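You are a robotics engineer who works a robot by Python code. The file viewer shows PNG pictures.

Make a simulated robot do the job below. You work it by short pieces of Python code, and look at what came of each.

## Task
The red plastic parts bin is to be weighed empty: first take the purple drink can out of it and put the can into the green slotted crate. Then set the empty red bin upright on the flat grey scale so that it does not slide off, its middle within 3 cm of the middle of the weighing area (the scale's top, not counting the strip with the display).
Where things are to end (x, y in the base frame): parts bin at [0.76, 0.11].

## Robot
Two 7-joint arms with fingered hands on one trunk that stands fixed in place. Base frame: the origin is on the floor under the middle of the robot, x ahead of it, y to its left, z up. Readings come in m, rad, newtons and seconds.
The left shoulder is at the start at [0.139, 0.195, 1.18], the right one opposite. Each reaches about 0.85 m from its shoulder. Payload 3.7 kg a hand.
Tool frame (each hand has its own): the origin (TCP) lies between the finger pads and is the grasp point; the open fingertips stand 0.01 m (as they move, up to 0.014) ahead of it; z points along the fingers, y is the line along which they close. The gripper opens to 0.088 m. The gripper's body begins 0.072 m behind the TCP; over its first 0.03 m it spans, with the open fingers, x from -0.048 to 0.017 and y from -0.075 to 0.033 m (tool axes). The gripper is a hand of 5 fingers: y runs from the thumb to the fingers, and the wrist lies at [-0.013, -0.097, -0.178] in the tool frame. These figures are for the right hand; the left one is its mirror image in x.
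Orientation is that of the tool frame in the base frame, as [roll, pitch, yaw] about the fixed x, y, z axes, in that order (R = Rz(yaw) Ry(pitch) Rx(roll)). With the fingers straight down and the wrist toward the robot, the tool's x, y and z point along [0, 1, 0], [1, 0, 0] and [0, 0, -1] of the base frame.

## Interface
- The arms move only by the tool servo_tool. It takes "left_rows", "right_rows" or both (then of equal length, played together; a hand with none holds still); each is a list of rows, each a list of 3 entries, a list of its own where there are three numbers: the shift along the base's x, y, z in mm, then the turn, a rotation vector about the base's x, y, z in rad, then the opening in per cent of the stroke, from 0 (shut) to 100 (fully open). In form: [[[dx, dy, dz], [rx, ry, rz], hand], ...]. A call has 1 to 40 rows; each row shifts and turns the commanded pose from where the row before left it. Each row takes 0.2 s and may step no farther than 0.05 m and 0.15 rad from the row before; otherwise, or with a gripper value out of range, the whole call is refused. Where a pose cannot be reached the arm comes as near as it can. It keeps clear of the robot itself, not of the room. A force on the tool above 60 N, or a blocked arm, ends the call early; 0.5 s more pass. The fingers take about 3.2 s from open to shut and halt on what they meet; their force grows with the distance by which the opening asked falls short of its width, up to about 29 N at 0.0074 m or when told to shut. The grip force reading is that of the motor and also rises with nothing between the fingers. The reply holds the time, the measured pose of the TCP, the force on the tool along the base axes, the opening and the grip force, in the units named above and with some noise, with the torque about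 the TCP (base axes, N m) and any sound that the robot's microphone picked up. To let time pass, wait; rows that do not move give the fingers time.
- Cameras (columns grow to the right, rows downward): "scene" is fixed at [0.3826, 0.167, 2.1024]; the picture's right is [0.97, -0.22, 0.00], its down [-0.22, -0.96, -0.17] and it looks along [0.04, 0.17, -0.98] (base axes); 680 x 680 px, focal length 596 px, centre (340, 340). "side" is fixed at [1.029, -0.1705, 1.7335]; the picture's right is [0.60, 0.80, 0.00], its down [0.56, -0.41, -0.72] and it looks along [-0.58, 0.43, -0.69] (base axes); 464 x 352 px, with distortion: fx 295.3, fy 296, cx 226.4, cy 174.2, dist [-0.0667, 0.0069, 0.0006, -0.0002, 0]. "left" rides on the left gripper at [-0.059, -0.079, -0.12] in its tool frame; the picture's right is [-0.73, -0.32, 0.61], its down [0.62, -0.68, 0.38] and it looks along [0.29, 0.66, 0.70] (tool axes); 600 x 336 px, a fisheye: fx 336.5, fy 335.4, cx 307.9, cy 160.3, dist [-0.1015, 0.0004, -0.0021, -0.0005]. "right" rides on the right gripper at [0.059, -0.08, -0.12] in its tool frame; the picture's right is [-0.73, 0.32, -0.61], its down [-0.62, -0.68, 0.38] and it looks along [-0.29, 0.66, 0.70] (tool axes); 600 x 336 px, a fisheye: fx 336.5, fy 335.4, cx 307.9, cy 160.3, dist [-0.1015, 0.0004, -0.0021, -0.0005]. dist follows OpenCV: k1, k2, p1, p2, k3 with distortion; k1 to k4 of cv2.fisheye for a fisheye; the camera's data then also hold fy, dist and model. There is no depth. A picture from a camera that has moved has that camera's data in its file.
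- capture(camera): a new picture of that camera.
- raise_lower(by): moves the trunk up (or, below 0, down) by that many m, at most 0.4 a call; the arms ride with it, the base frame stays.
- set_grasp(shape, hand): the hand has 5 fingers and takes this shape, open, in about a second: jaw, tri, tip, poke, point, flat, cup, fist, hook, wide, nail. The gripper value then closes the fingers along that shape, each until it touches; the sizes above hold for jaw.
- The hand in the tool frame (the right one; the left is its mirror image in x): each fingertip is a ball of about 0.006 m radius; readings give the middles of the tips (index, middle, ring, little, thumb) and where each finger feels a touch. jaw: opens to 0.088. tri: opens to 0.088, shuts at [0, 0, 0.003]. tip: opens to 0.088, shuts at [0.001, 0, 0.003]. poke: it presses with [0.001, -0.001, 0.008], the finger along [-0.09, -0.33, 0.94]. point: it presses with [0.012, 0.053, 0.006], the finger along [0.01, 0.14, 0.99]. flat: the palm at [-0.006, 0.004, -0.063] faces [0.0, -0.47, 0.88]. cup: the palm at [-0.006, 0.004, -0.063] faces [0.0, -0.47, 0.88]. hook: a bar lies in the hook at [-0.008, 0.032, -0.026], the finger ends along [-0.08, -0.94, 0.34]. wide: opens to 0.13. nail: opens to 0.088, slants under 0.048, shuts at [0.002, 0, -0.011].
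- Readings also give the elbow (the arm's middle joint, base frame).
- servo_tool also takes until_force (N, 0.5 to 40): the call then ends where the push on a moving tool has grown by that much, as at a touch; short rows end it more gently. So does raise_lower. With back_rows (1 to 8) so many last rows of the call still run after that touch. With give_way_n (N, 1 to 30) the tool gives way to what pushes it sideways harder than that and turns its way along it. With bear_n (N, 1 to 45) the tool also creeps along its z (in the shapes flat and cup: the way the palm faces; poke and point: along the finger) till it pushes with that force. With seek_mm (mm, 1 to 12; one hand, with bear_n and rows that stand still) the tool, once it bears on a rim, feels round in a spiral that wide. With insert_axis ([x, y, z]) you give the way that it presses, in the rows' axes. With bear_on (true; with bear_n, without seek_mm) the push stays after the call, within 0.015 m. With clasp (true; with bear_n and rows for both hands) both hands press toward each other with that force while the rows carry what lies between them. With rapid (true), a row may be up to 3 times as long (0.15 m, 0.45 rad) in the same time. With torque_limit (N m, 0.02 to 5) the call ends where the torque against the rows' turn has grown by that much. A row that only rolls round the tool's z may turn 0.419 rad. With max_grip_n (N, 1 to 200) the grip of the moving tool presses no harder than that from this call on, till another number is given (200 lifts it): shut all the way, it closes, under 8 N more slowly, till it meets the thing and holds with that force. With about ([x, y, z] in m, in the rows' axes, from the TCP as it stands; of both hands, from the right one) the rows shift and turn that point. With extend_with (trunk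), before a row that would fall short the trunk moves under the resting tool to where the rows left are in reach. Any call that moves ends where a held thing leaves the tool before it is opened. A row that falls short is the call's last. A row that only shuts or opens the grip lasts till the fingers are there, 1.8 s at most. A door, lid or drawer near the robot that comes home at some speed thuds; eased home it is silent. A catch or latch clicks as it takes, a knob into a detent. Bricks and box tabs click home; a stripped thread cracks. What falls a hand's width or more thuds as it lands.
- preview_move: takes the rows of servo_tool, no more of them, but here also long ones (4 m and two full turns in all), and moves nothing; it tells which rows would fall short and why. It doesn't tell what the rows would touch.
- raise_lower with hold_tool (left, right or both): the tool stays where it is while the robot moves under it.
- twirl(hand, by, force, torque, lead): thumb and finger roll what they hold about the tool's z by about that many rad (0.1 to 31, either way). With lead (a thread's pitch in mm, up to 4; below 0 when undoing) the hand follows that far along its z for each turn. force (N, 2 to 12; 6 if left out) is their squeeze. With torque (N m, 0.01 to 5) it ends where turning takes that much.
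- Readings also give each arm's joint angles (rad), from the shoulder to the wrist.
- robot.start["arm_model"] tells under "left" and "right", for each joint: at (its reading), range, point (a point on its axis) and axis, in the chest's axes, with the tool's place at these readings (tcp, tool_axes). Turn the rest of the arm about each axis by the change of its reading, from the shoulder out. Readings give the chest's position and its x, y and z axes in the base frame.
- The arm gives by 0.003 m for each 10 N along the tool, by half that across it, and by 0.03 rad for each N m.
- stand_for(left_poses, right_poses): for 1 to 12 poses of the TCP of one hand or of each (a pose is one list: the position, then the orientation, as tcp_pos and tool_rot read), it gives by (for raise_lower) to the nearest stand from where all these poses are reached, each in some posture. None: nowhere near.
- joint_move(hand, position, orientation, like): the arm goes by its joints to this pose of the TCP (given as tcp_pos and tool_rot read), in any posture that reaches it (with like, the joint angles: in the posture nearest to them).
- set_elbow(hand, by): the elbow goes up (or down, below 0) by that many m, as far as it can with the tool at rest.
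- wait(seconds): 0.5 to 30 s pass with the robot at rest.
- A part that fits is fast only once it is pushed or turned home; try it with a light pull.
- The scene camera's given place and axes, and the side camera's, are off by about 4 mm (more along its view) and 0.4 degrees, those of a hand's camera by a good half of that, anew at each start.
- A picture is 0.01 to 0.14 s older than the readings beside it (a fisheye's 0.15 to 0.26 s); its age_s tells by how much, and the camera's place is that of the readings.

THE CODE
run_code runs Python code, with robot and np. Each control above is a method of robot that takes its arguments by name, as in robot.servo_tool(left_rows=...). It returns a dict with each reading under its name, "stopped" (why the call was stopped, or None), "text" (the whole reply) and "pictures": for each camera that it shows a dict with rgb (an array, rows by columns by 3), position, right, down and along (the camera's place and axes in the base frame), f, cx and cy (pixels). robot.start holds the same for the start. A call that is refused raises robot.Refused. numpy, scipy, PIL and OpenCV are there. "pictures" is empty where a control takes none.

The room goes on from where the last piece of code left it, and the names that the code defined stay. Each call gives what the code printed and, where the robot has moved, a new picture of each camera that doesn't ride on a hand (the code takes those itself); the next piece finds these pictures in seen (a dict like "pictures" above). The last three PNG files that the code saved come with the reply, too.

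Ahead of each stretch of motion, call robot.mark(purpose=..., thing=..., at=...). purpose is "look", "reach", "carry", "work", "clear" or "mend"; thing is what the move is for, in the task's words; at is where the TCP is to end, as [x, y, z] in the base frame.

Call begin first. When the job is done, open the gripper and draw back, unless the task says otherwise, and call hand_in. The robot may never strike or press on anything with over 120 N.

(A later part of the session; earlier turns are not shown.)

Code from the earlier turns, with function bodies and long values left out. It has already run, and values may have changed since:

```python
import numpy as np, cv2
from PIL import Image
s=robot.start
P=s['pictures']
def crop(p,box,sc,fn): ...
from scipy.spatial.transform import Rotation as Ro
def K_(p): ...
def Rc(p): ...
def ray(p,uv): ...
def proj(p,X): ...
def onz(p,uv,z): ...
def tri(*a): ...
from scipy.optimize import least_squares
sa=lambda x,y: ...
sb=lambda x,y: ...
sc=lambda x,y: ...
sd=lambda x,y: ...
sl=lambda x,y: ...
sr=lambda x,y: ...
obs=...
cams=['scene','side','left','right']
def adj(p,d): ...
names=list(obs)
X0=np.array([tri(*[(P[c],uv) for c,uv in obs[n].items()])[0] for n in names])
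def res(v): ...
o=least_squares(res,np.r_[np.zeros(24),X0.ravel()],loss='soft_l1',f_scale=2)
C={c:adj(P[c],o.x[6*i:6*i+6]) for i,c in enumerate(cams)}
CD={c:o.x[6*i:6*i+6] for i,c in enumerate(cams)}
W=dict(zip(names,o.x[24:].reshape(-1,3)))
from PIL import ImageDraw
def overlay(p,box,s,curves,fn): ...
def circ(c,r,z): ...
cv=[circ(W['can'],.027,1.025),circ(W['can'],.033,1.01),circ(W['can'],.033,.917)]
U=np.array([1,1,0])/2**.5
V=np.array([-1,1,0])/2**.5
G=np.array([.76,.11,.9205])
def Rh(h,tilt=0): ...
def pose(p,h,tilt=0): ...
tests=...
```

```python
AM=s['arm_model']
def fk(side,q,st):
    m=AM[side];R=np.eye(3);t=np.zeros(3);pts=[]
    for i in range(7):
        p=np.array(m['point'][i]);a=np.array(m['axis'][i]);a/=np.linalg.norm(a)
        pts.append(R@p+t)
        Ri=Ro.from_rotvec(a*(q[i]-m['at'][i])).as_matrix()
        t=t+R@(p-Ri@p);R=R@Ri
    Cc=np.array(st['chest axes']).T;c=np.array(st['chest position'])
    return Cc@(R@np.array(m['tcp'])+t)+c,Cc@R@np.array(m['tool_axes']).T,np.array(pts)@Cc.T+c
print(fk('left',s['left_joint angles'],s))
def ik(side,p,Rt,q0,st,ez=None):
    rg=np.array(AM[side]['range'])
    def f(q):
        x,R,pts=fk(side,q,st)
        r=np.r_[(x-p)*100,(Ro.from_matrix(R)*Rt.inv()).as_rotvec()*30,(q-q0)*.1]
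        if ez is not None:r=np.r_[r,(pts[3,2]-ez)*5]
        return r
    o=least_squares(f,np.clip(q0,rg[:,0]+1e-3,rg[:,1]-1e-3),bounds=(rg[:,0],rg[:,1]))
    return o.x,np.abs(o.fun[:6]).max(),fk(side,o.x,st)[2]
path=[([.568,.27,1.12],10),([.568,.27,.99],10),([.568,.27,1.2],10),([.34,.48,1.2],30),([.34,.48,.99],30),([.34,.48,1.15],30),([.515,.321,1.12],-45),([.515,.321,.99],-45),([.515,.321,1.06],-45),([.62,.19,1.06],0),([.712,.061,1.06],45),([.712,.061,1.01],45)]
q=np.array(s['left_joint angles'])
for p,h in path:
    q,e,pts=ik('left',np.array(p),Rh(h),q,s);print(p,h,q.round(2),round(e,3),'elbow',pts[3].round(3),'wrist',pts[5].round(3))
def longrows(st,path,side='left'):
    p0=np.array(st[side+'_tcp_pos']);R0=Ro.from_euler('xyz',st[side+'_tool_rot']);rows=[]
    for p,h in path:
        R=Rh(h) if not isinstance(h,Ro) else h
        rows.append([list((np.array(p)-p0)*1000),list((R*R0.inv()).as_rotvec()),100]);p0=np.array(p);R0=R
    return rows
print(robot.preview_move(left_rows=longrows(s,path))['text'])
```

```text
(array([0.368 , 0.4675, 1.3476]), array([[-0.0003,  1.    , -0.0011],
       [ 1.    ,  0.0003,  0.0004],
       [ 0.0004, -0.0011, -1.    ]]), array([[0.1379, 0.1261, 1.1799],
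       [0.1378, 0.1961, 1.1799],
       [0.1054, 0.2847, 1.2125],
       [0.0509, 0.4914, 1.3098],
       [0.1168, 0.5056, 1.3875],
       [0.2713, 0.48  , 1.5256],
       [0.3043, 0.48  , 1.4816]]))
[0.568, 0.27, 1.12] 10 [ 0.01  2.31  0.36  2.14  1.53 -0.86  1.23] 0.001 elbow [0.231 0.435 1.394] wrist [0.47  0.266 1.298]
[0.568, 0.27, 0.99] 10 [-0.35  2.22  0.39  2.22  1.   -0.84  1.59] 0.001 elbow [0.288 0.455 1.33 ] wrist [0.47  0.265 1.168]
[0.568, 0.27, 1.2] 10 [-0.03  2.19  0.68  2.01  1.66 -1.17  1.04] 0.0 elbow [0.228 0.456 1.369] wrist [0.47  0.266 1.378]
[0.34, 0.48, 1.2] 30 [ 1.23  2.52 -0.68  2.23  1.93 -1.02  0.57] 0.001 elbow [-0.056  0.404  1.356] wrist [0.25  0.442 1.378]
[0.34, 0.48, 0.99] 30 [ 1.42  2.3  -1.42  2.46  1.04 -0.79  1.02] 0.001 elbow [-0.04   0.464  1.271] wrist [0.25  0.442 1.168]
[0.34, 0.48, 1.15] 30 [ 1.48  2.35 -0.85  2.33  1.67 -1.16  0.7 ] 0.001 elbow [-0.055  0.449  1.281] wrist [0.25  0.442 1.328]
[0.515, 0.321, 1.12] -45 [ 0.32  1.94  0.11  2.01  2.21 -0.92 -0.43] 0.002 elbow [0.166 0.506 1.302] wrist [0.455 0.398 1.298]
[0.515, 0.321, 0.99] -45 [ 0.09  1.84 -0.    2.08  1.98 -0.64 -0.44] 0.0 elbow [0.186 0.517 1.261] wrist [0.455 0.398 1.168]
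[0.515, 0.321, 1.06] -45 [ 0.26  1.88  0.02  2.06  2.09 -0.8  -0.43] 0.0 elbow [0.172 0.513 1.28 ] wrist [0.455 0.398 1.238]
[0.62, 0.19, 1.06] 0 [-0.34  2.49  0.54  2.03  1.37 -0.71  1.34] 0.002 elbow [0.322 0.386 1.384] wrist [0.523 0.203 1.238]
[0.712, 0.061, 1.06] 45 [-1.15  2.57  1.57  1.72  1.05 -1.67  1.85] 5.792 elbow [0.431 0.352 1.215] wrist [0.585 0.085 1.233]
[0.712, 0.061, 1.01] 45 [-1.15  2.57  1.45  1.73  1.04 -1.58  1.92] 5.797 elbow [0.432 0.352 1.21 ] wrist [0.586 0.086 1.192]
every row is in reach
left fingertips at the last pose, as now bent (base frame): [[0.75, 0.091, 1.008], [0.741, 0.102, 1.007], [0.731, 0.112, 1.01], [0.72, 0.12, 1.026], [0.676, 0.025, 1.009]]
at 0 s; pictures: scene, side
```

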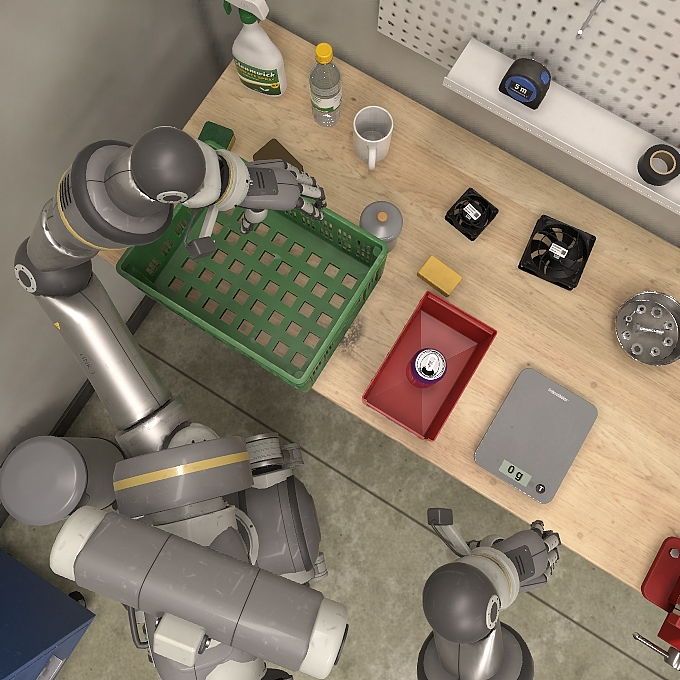

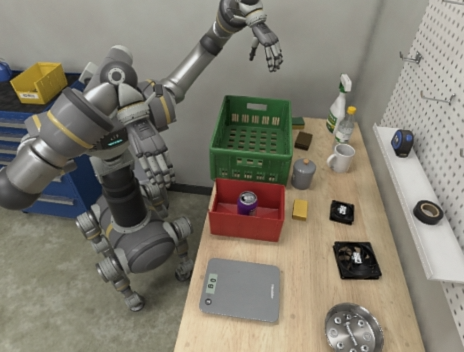

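```python
from scipy.spatial.transform import Slerp
from scipy.ndimage import gaussian_filter1d
def mkrows(st,wps,g0,side='left',v=.04,w=.12,n=None,rnd=.015):
    # wps: (pos, Rot, grip); rounded corners, eased ends
    ps=[np.array(st[side+'_tcp_pos'])]+[np.array(a[0],float) for a in wps]
    Rs=Ro.concatenate([Ro.from_euler('xyz',st[side+'_tool_rot'])]+[a[1] for a in wps])
    gs=[g0]+[a[2] for a in wps]
    T=np.r_[0,np.cumsum([max(np.linalg.norm(ps[i+1]-ps[i])/v,(Rs[i+1]*Rs[i].inv()).magnitude()/w,1e-3) for i in range(len(wps))])]
    tt=np.linspace(0,T[-1],801)
    pp=np.array([np.interp(tt,T,np.array(ps)[:,k]) for k in range(3)]).T
    if len(wps)>1:
        sg=min(rnd/v/T[-1]*800,150)
        ext=np.r_[2*pp[0]-pp[:0:-1],pp,2*pp[-1]-pp[-2::-1]]
        pp=gaussian_filter1d(ext,sg,axis=0)[800:1601]
    n=n or int(np.ceil(T[-1]))+2
    sp=np.minimum(1,np.minimum(np.arange(1,n+1),np.arange(n,0,-1))/3);ts=np.clip(np.r_[0,np.cumsum(sp)]/sp.sum()*T[-1],0,T[-1])
    X=np.array([np.interp(ts,tt,pp[:,k]) for k in range(3)]).T;RR=Slerp(T,Rs)(ts);g=np.interp(ts,T,gs)
    return [[[float(a) for a in (X[i+1]-X[i])*1000],[float(a) for a in (RR[i+1]*RR[i].inv()).as_rotvec()],float(g[i+1])] for i in range(n)]
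def still(g,n): return [[[0,0,0],[0,0,0],g]]*n
print('wall v',onz(C['scene'],(62,436),0)@V,'table end v',onz(C['scene'],(225,75),.902)@V)
Rc10=Rh(12)
gp=np.array([.568,.2695,.994])-Rc10.apply([.002,0,0])
pre=gp+[0,0,.085]
robot.mark(purpose='reach',thing='purple drink can',at=[float(a) for a in gp])
r=robot.servo_tool(left_rows=mkrows(s,[(pre+[-.01,.01,.05],Rc10,100),(pre,Rc10,100)],100))
print(r['text'])
L=robot.capture(camera='left')['pictures']['left']
binrim=np.array([W[k] for k in('binFL','binBL','binBR','binFR')])
overlay(L,(0,0,600,336),2,cv+[binrim],'a.png')
```

```text
wall v 0.6945619031786741 table end v 0.49503390875002223
time: 2.8
left_tcp_pos: [0.5675, 0.2662, 1.0783]
left_tool_rot: [3.14, -0.005, 1.779]
left_ft_force: [-0.3, 0.2, 0.3]
left_ft_torque: [0.04, -0.01, -0.01]
left_opening: 0.0877
left_grip_force: 0.0
left_shape: jaw
left_fingertips: [[-0.0048, 0.0492, 0.002], [0.0083, 0.0502, 0.0026], [0.0228, 0.0502, 0.0005], [0.0354, 0.0478, -0.0159], [-0.0003, -0.0497, 0.0006]]
left_joint angles: [-0.08, 2.307, 0.354, 2.192, 1.354, -0.85, 1.405]
left_elbow: [0.2555, 0.4342, 1.3861]
right_tcp_pos: [0.5538, 0.004, 1.2882]
right_tool_rot: [-3.14, 0.0, 1.57]
right_ft_force: [0.4, -0.5, 0.2]
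right_ft_torque: [0.0, 0.01, 0.05]
right_opening: 0.0877
right_grip_force: 0.0
right_shape: jaw
right_fingertips: [[0.0044, 0.0489, 0.0017], [-0.0092, 0.0495, 0.0029], [-0.0228, 0.0501, 0.0002], [-0.0352, 0.0477, -0.0162], [0.0003, -0.0494, 0.0007]]
right_joint angles: [2.213, 0.304, -1.063, 1.703, -1.833, 2.004, -1.874]
right_elbow: [0.4411, -0.2686, 1.3025]
left joints allow a turn about the tool's z of: [3.84, -2.094]
trunk travel left (down, up): [-0.2, 0.215]
chest position: [0.1188, 0.0008, 1.1858]
chest axes: [[0.9543, 0.0, -0.2988], [0.0, 1.0, 0.0003], [0.2988, -0.0003, 0.9543]]
at 3 s; pictures: scene, side, a.png
```

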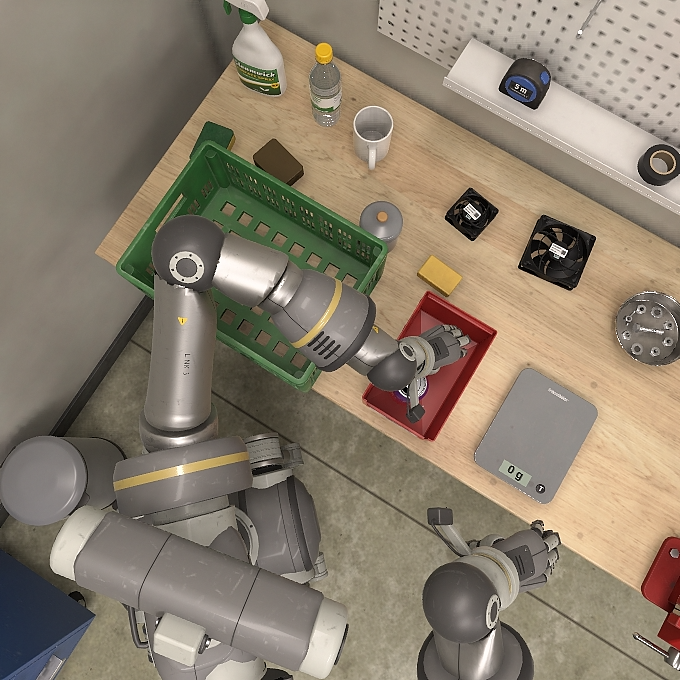

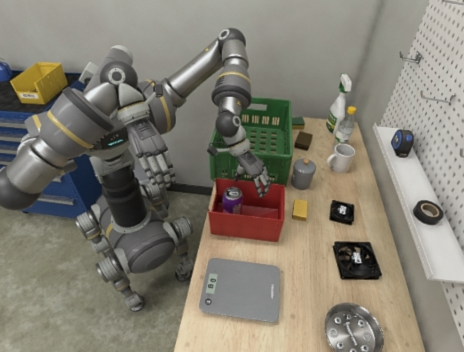

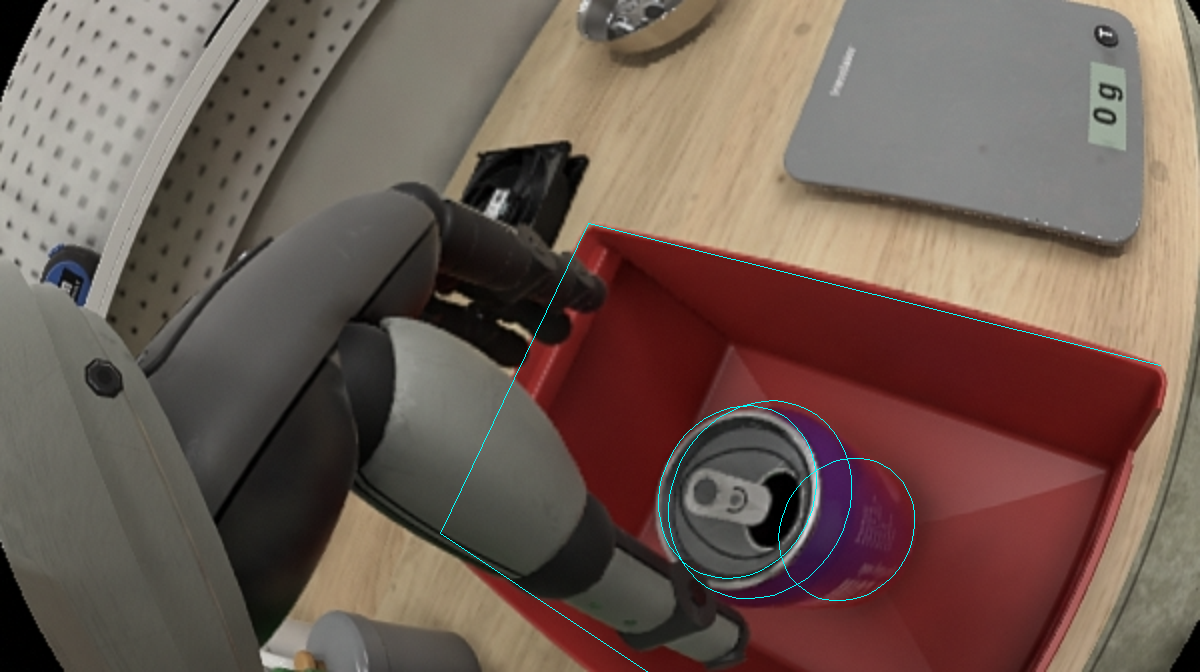

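```python
def cap(c):
    p=robot.capture(camera=c)['pictures'][c]
    return adj(p,CD[c]) if c in('scene','side','right') else p
L=cap('left');S=cap('scene');D=cap('side');Rr=cap('right')
overlay(L,(0,0,600,336),2,cv+[binrim],'a.png')
overlay(Rr,(0,40,240,250),5,cv[:1],'b.png')
overlay(D,(180,140,320,280),7,cv[:1],'c.png')
```

```text
at 3 s; pictures: a.png, b.png, c.png
```

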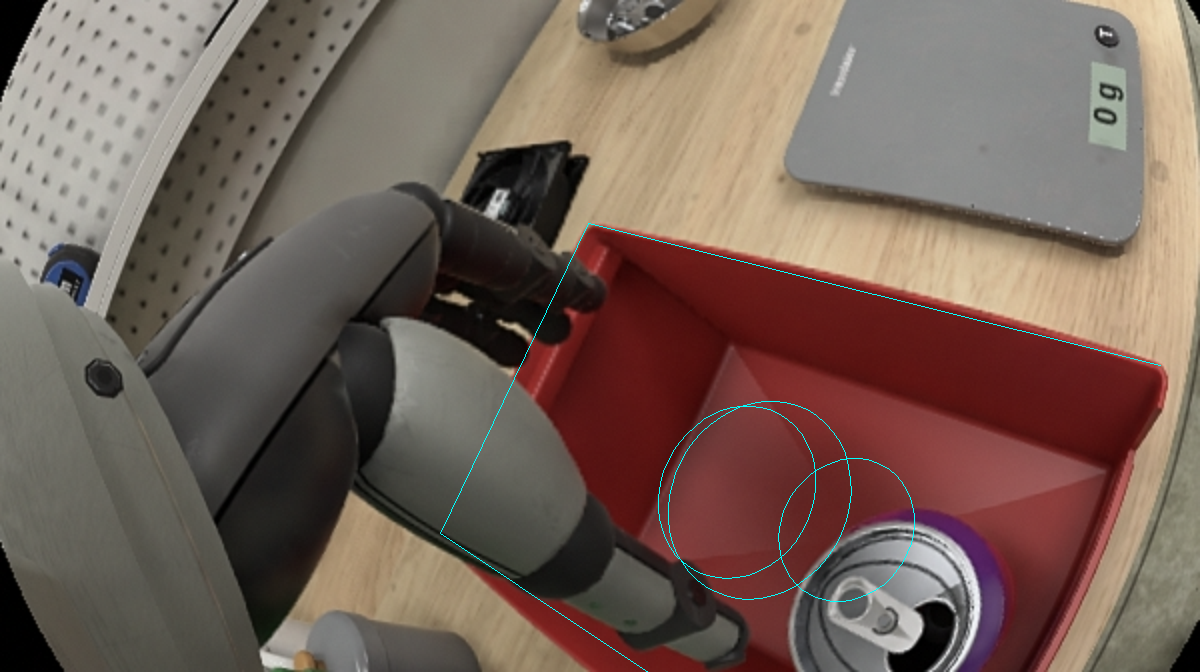

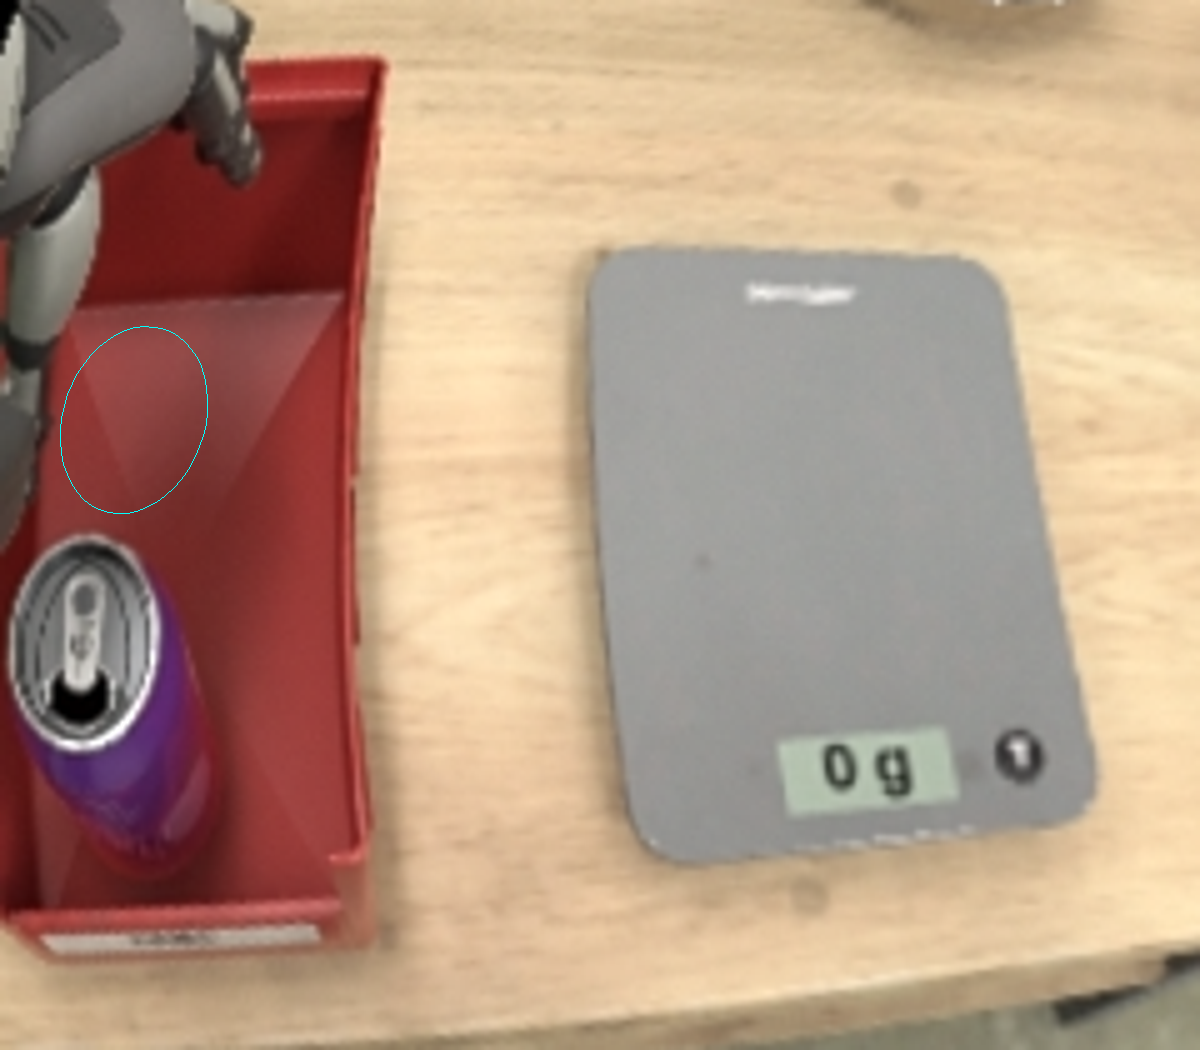

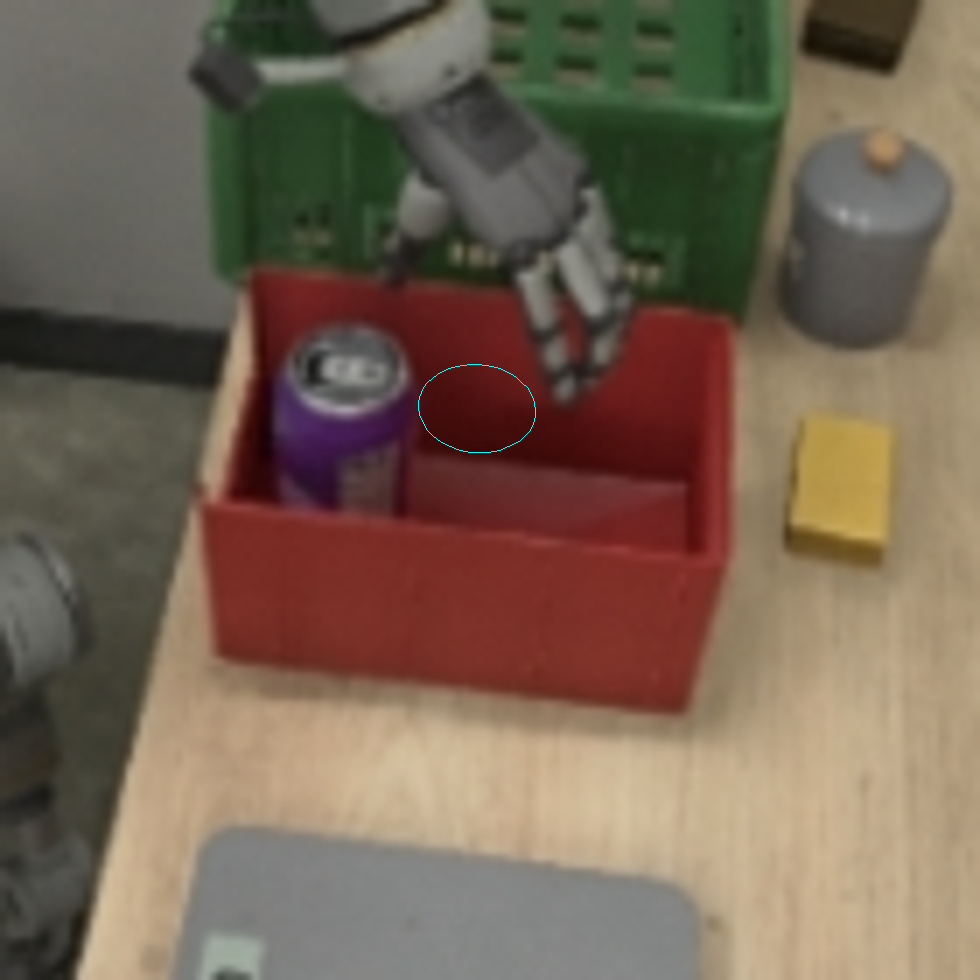

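```python
c2,e=tri((Rr,sr(84,643)),(D,(180+350/7,140+371/7)));print(c2,e, onz(Rr,sr(84,643),1.025))
# rim points in hand picture
rim=np.array([onz(L,(x/2,y/2),1.025) for x,y in[(789,630),(807,572),(850,533),(900,521),(950,540),(979,595),(968,650)]])
f=least_squares(lambda v:np.linalg.norm(rim[:,:2]-v[:2],axis=1)-v[2],[.52,.23,.028]);print(f.x,f.fun)
BC=binrim.mean(0);print('u,v',(c2-BC)@U,(c2-BC)@V)
for h in(12,20,28):
    g=c2-Rh(h).apply([.002,0,0])
    e=Rh(h).apply([[.01,-.058,0],[-.02,.062,0],[.048,.062,0]])+g-BC
    q,er,pts=ik('left',np.r_[g[:2],.994],Rh(h),np.array(r['left_joint angles']),r)
    print(h,(e@V).round(3),q.round(2),round(er,3),pts[3])
L=cap('left');overlay(L,(0,0,600,336),2,[circ(c2,.028,1.025),circ(c2,.033,1.01),circ(c2,.033,.917)],'a.png')
print(robot.preview_move(left_rows=longrows(r,[([c2[0],c2[1],1.06],22),([c2[0],c2[1],.994],22),([c2[0],c2[1],1.19],22),([.372,.48,1.19],22),([.372,.48,.99],22)]))['text'])
```

```text
[0.5163 0.2351 1.0262] [0.0003, 0.0003] [0.5164 0.2354 1.025 ]
[0.514  0.2364 0.0277] [-0.0001  0.0001  0.0001  0.     -0.0002  0.0001  0.    ]
u,v -0.06057475873580101 0.011931237048959249
12 [ 0.05  -0.04   0.017] [-0.32  2.26  0.41  2.42  0.94 -0.98  1.82] 0.0 [0.2878 0.4459 1.343 ]
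20 [ 0.044 -0.034  0.027] [-0.34  2.32  0.44  2.42  0.98 -1.05  1.97] 0.001 [0.3007 0.4307 1.3528]
28 [ 0.037 -0.027  0.038] [-0.35  2.39  0.45  2.4   1.05 -1.1   2.11] 0.001 [0.3131 0.4134 1.3631]
every row is in reach
left fingertips at the last pose, as now bent (base frame): [[0.42, 0.494, 0.988], [0.416, 0.507, 0.987], [0.411, 0.52, 0.99], [0.404, 0.532, 1.006], [0.327, 0.462, 0.989]]
at 3 s; pictures: scene, side, a.png
```

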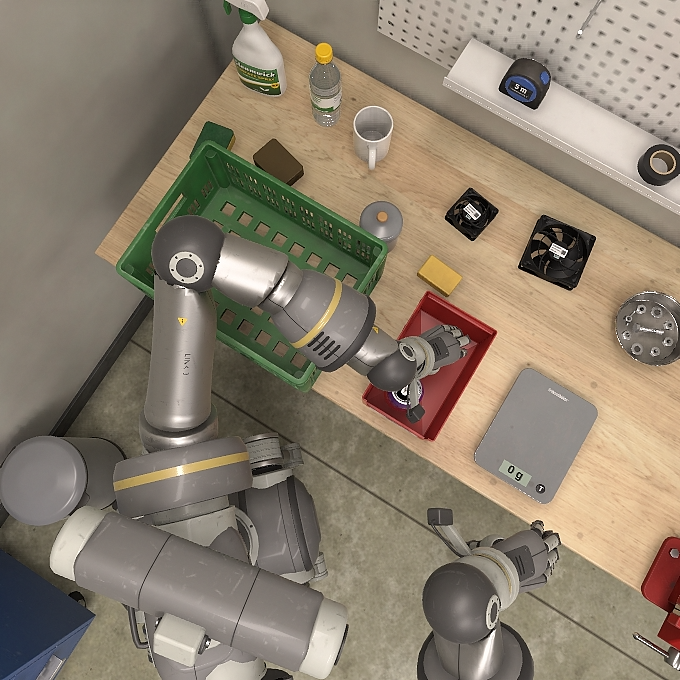

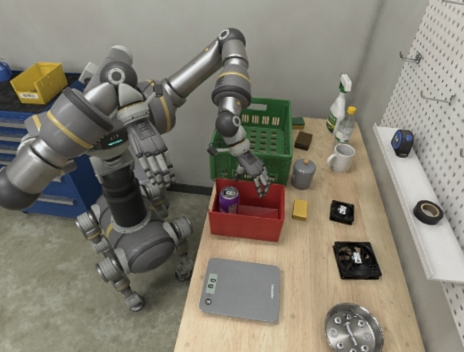

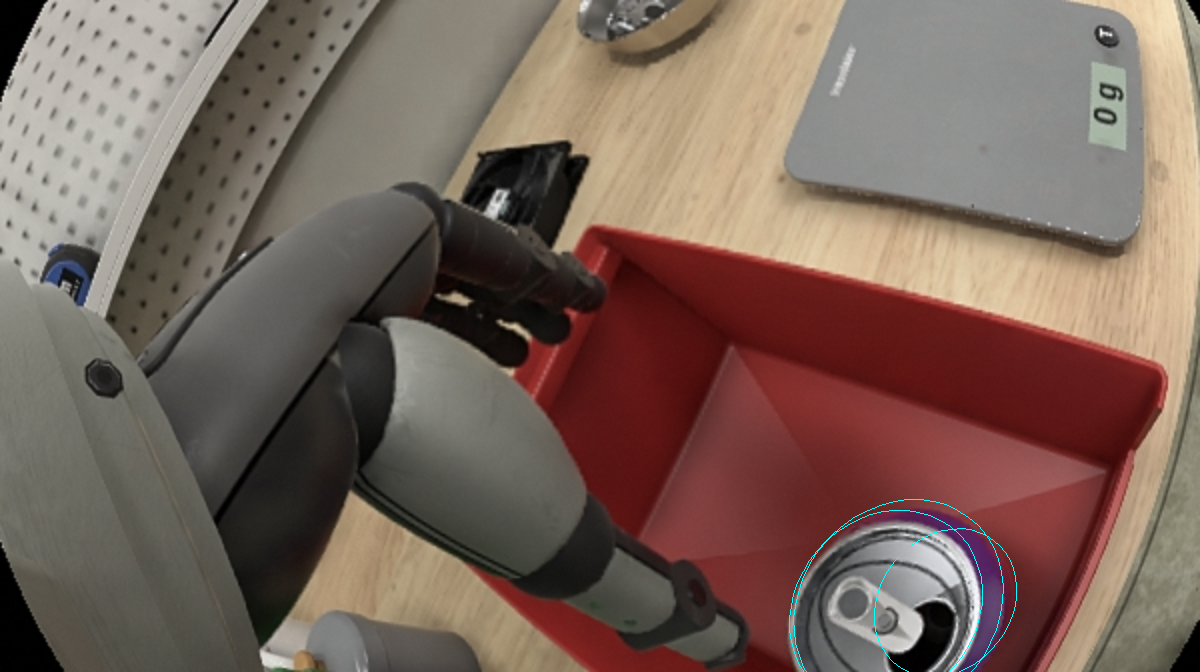

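```python
Rg=Rh(15)
gp=np.array([.515,.236,.995])-Rg.apply([.002,0,0])
robot.mark(purpose='reach',thing='purple drink can',at=[float(a) for a in gp])
r=robot.servo_tool(left_rows=mkrows(r,[(gp+[0,0,.065],Rg,100),(gp,Rg,100)],100,v=.02,rnd=.008))
def show(r):
    print('\n'.join(l for l in r['text'].split('\n') if not l.startswith(('right_','chest axes','trunk'))))
show(r)
L=cap('left');crop(L,(0,0,600,336),2,'a.png')
crop(cap('side'),(180,140,320,280),7,'b.png')
```

```text
time: 5.4
left_tcp_pos: [0.5162, 0.2356, 0.9934]
left_tool_rot: [3.14, 0.003, 1.832]
left_ft_force: [-0.3, 0.0, 0.0]
left_ft_torque: [0.02, 0.01, -0.01]
left_opening: 0.0877
left_grip_force: 0.1
left_shape: jaw
left_fingertips: [[-0.0048, 0.0492, 0.002], [0.0083, 0.0502, 0.0026], [0.0228, 0.0502, 0.0005], [0.0354, 0.0478, -0.0159], [-0.0003, -0.0497, 0.0006]]
left_joint angles: [-0.283, 2.307, 0.368, 2.426, 0.946, -0.963, 1.906]
left_elbow: [0.2891, 0.4334, 1.3564]
left joints allow a turn about the tool's z of: [6.283, -1.571]
chest position: [0.1188, 0.0012, 1.1858]
at 5 s; pictures: scene, side, a.png, b.png
```

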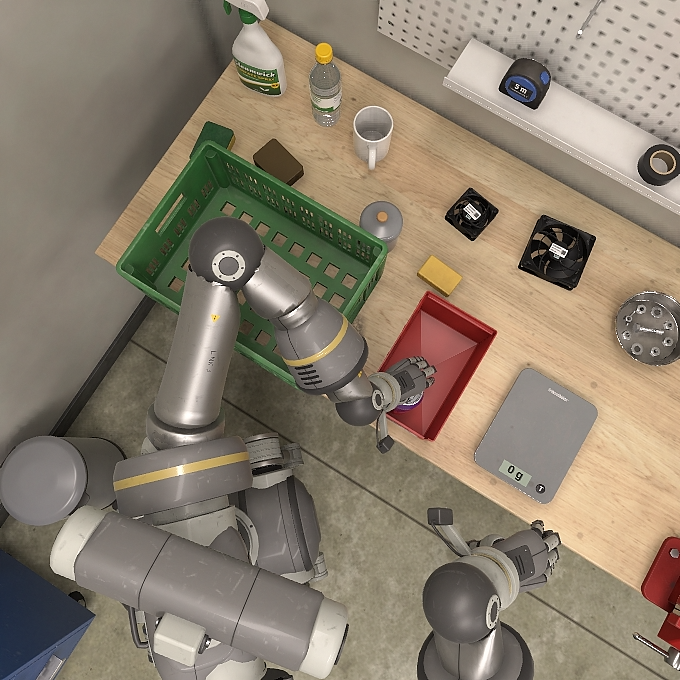

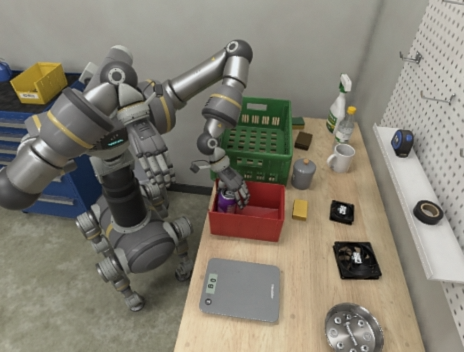

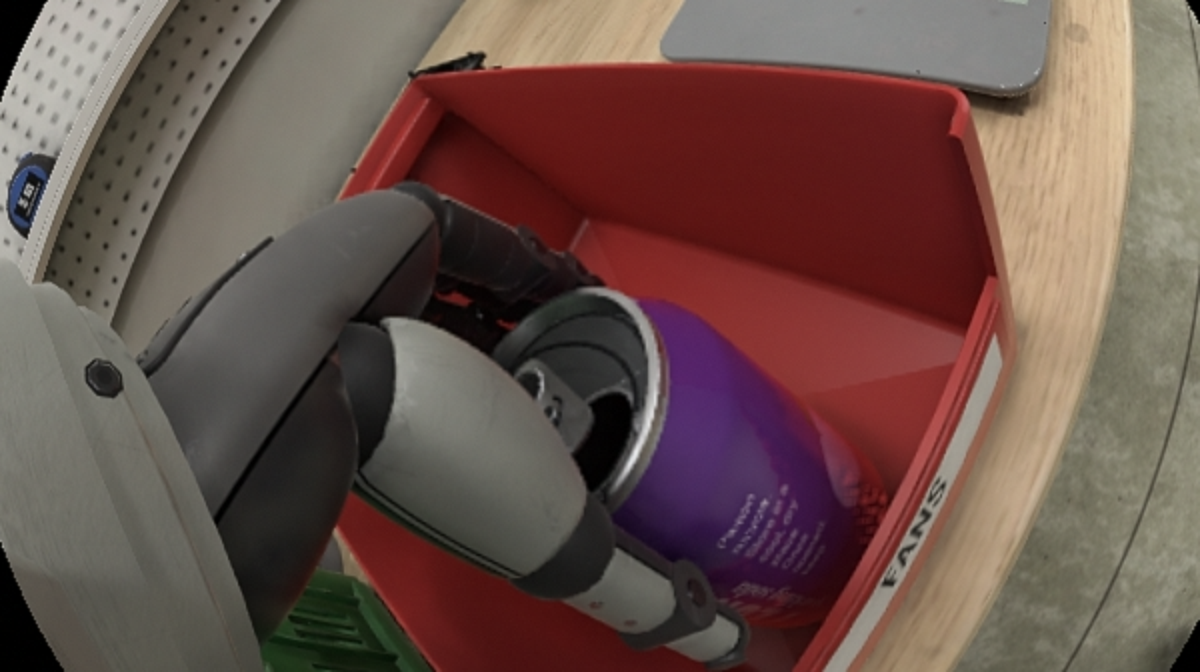

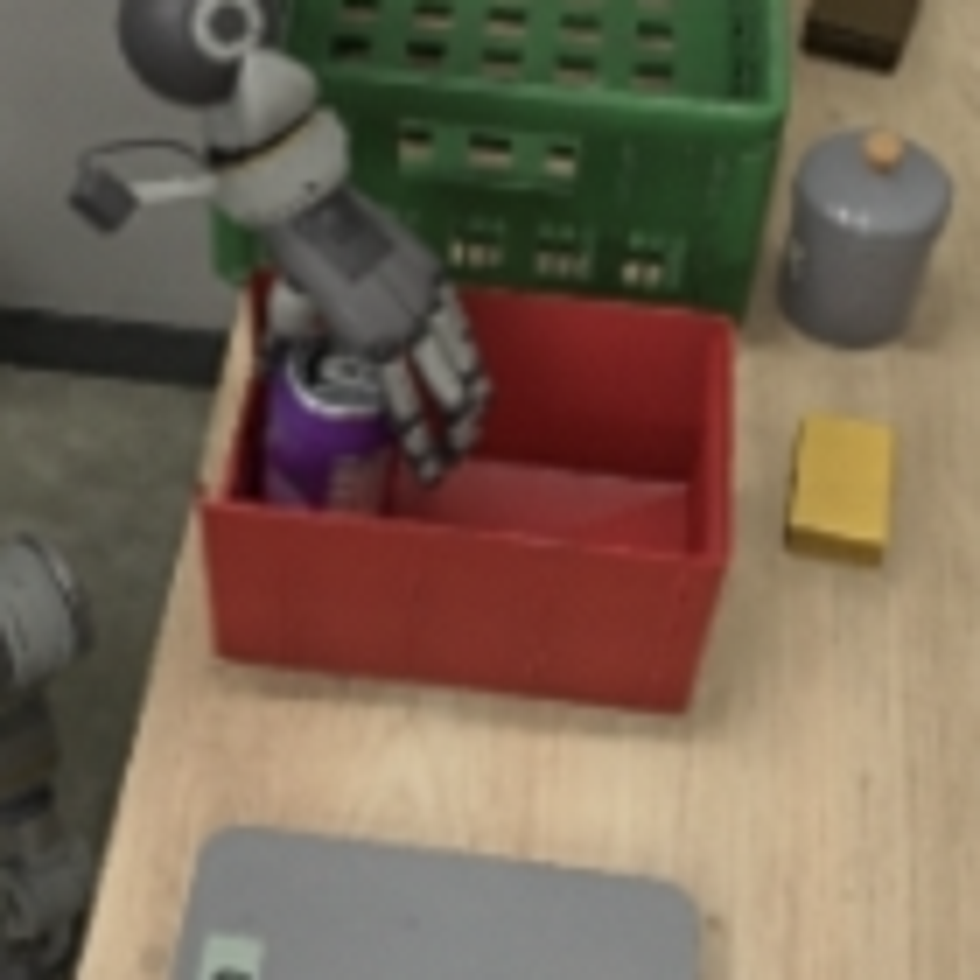

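```python
L=cap('left');Rr=cap('right')
cc=[.515,.236]
cs=[circ(cc,.028,1.025),circ(cc,.033,1.008),circ(cc,.033,.917)]
overlay(L,(200,100,500,336),4,cs,'a.png');overlay(Rr,(0,110,100,240),8,cs,'b.png')
```

```text
at 5 s; pictures: a.png, b.png
```

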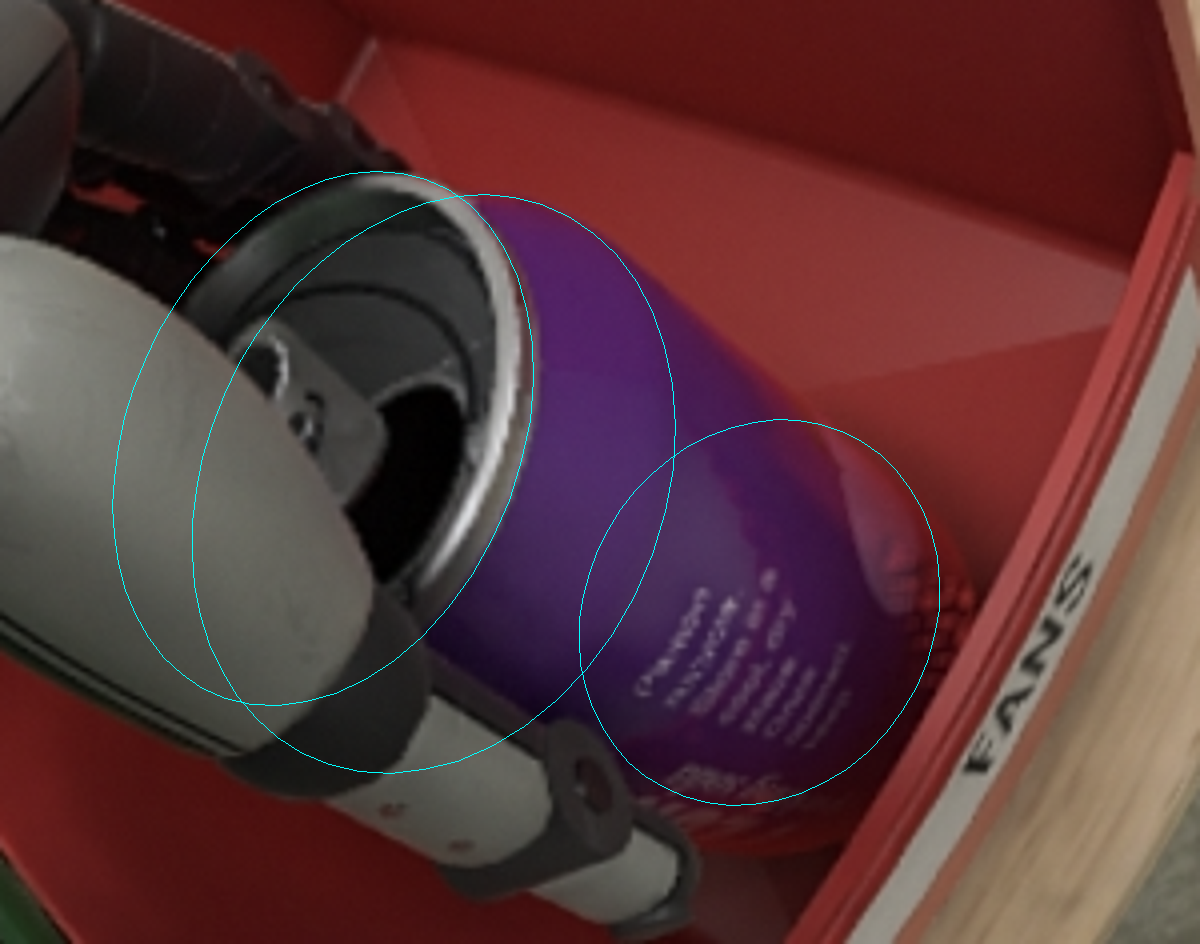

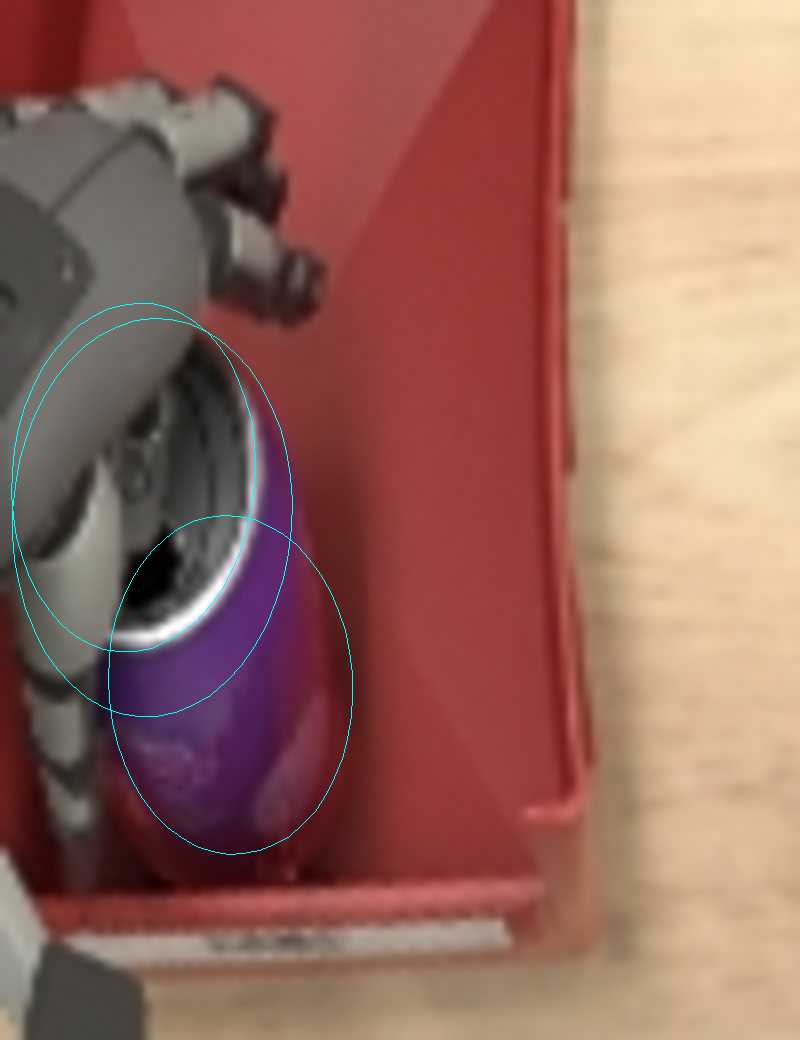

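```python
def cancurves(top,ax):
    ax=np.array(ax,float);ax/=np.linalg.norm(ax);a=np.cross(ax,[0,1,0]);a/=np.linalg.norm(a);b=np.cross(ax,a)
    t=np.linspace(0,2*np.pi,50)[:,None]
    return [top-ax*d+rr*(np.cos(t)*a+np.sin(t)*b) for d,rr in[(0,.028),(.017,.033),(.108,.033)]]
def bright(p,g=.6):
    q=dict(p);q['rgb']=(255*(p['rgb']/255.)**g).astype(np.uint8);return q
L=cap('left');Rr=cap('right');D=cap('side')
ll=lambda x,y:(200+x/4,100+y/4); rr_=lambda x,y:(x/8,110+y/8); dd=lambda x,y:(180+x/7,140+y/7)
sil=[(L,ll(620,248)),(L,ll(700,318)),(L,ll(790,395)),(L,ll(880,478)),(Rr,rr_(292,490)),(Rr,rr_(320,590)),(Rr,rr_(345,730)),(D,dd(265,430)),(D,dd(264,490)),(D,dd(392,480))]
rimp=[(L,ll(*a)) for a in[(200,290),(290,200),(380,172),(480,215),(527,330),(510,480),(430,600)]]+[(Rr,rr_(*a)) for a in[(240,385),(260,470),(235,570),(150,645)]]
def fres(v):
    top=v[:3];ax=np.array([v[3],v[4],1]);ax/=np.linalg.norm(ax);out=[]
    for p,uv in sil:
        o,d=ray(p,uv);n=np.cross(d,ax);n/=np.linalg.norm(n);out.append(abs((top-o)@n)-.033)
    for p,uv in rimp:
        o,d=ray(p,uv);x=o+d*((top-o)@ax)/(d@ax);out.append(np.linalg.norm(x-top)-.028)
    return np.array(out)*1000
f=least_squares(fres,[.515,.236,1.025,0,0]);print(f.x,f.fun.round(1))
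cs=cancurves(f.x[:3],[f.x[3],f.x[4],1])
overlay(bright(L),(200,100,500,336),4,cs,'a.png');overlay(bright(Rr),(0,110,100,240),8,cs,'b.png');overlay(bright(D),(200,170,270,240),12,cs,'c.png')
```

```text
[0.5142 0.2343 1.0273 0.0896 0.0295] [-0.1 -0.5 -0.7 -1.6  0.6  2.3  0.5  1.3 -1.3 -2.3 -0.2  0.5 -0.3 -0.9
 -0.2  0.9 -0.   0.3  0.5 -0.2 -0.8]
at 5 s; pictures: a.png, b.png, c.png
```

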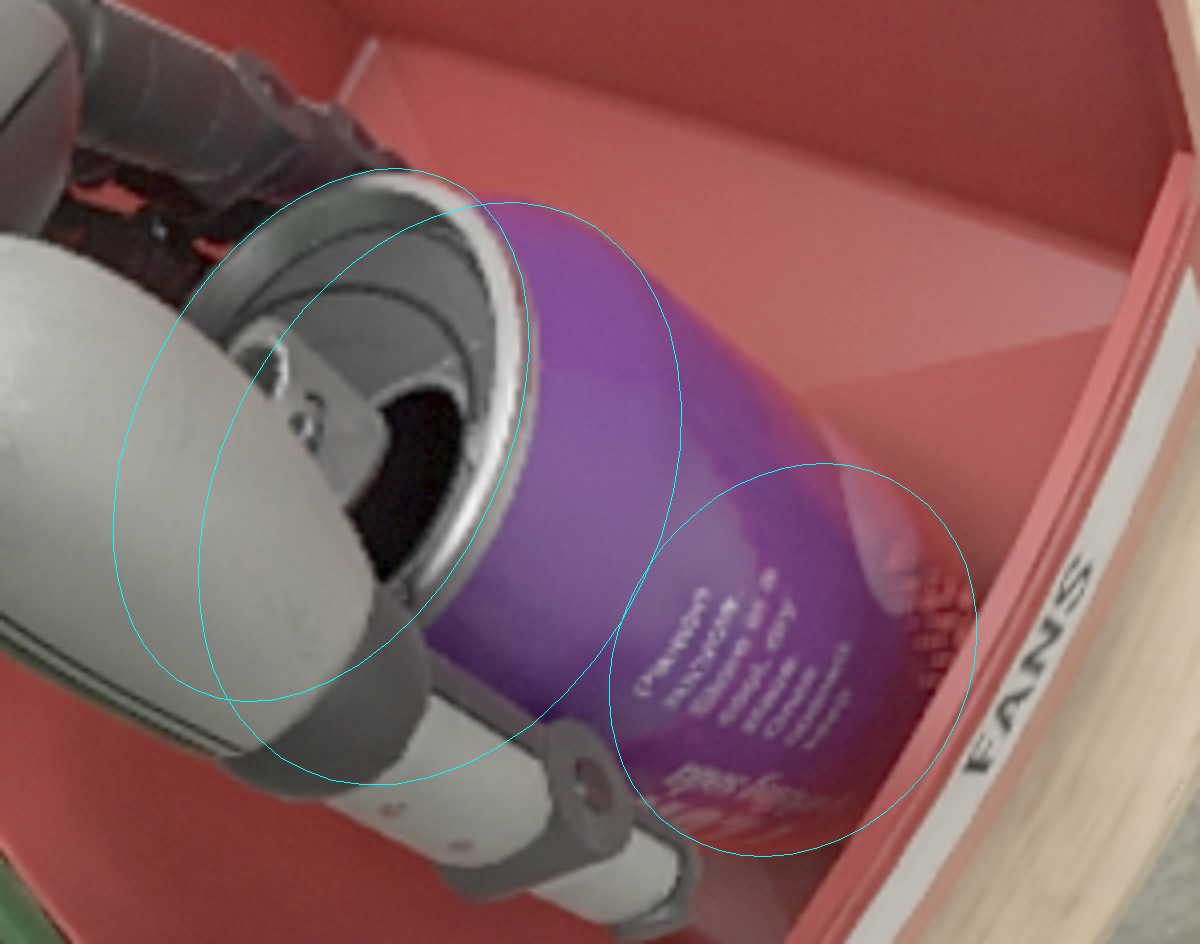

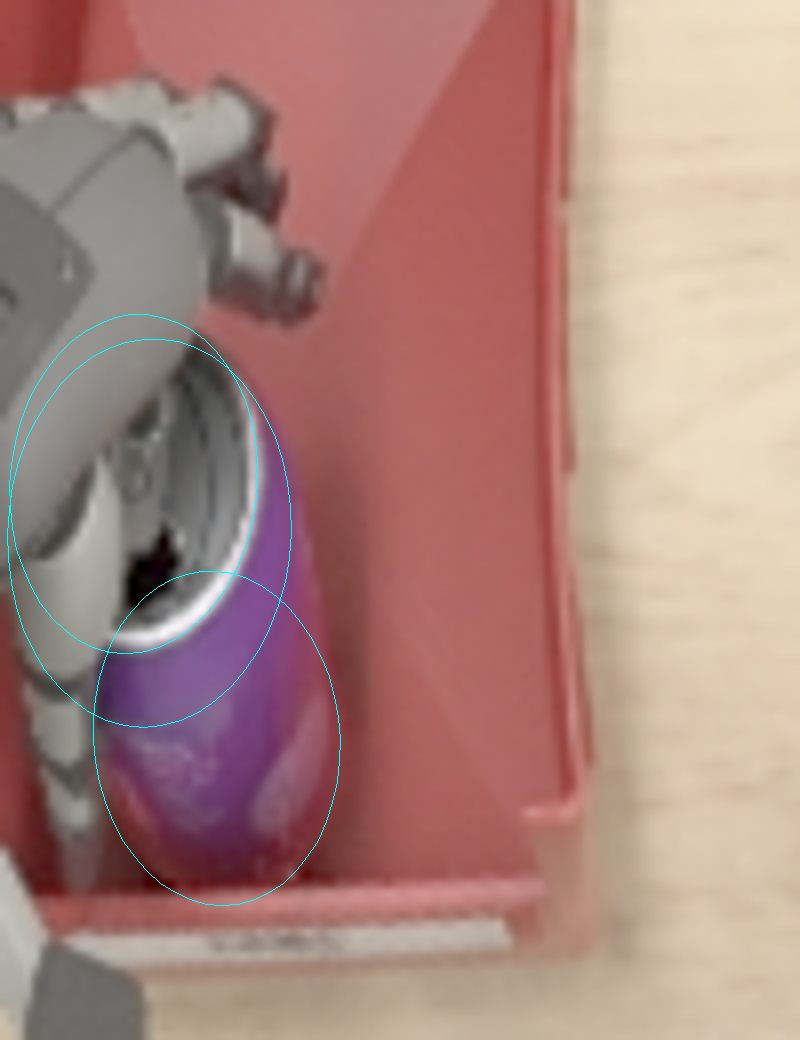

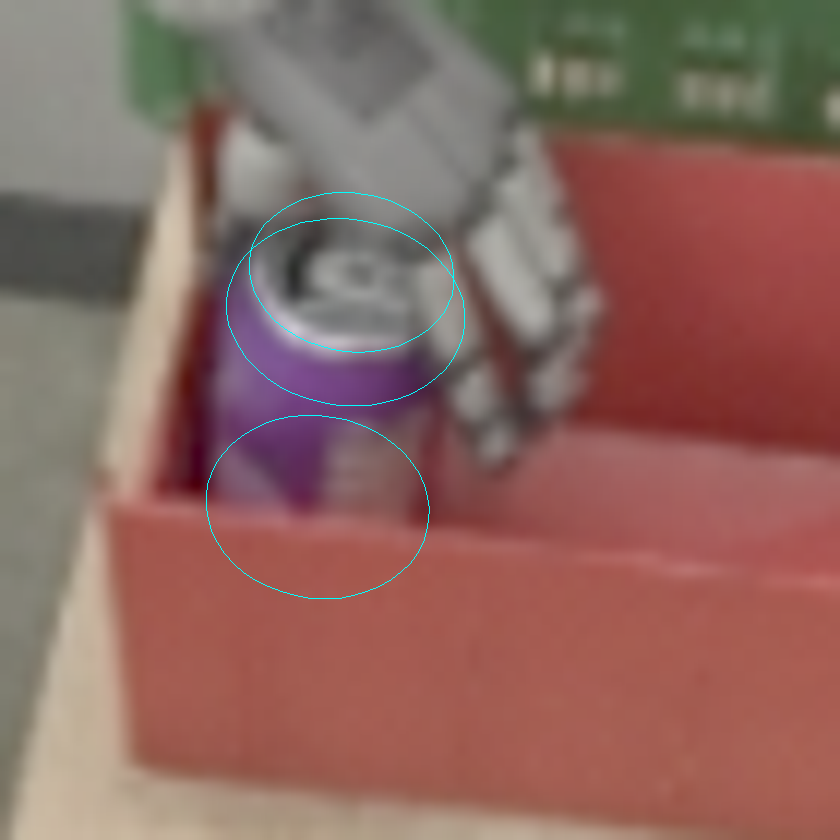

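```python
Rt=Ro.from_euler('xyz',r['left_tool_rot']);tp=np.array(r['left_tcp_pos'])
def intool(p,uv,x0):
    o,d=ray(p,uv);o=Rt.inv().apply(o-tp);d=Rt.inv().apply(d);t=(x0-o[0])/d[0];return o+d*t,t
for n,uv,x0 in[('tip',(722,637),0),('ip',(668,607),0),('prox',(610,585),0),('mcp',(565,548),0),('bulge',(470,450),0),('base',(375,395),0),('idx tip',(588,292),-.005),('idx pip',(525,255),-.011),('idx mcp',(430,220),-.011)]:
    print(n,intool(L,np.array(uv)/2,x0))
print('can top in tool',Rt.inv().apply(f.x[:3]-tp))
```

```text
tip (array([-0.    , -0.0503, -0.0014]), np.float64(0.1367428752086893))
ip (array([ 0.    , -0.0434, -0.0169]), np.float64(0.1251282291888313))
prox (array([ 0.    , -0.0398, -0.0324]), np.float64(0.11369024804074729))
mcp (array([ 0.    , -0.0336, -0.041 ]), np.float64(0.109470776084677))
bulge (array([ 0.    , -0.0185, -0.0571]), np.float64(0.10601600656964424))
base (array([ 0.    , -0.0146, -0.075 ]), np.float64(0.09861797540075859))
idx tip (array([-0.005 ,  0.0494, -0.0018]), np.float64(0.18347165991924588))
idx pip (array([-0.011 ,  0.0333, -0.0379]), np.float64(0.14778786280841688))
idx mcp (array([-0.011,  0.023, -0.067]), np.float64(0.12495208191911132))
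can top in tool [-0.0009 -0.0022 -0.0339]
at 5 s; pictures: none, as the robot has not moved
```

```python
gp=np.array([.504,.231,1.005])-Rg.apply([.002,0,0])
robot.mark(purpose='mend',thing='purple drink can',at=[float(a) for a in gp])
r=robot.servo_tool(left_rows=mkrows(r,[(gp,Rg,100)],100,n=5))
show(r)
L=cap('left');Rr=cap('right');cs=cancurves(np.array([.504,.231,1.025]),[0,0,1])
overlay(bright(L),(200,100,500,336),4,cs,'a.png');overlay(bright(Rr),(0,110,100,240),8,cs,'b.png')
```

```text
time: 6.7
left_tcp_pos: [0.5055, 0.2255, 1.0068]
left_tool_rot: [-3.137, 0.0, 1.835]
left_ft_force: [0.3, -0.4, -0.6]
left_ft_torque: [-0.02, -0.02, -0.01]
left_opening: 0.0877
left_grip_force: 0.0
left_shape: jaw
left_fingertips: [[-0.0048, 0.0492, 0.002], [0.0083, 0.0502, 0.0026], [0.0228, 0.0502, 0.0005], [0.0354, 0.0478, -0.0159], [-0.0003, -0.0497, 0.0006]]
left_joint angles: [-0.241, 2.323, 0.386, 2.461, 1.005, -0.983, 1.904]
left_elbow: [0.2855, 0.4299, 1.3671]
left joints allow a turn about the tool's z of: [0.873, -1.571]
chest position: [0.1189, 0.0012, 1.1858]
at 7 s; pictures: scene, side, a.png, b.png
```

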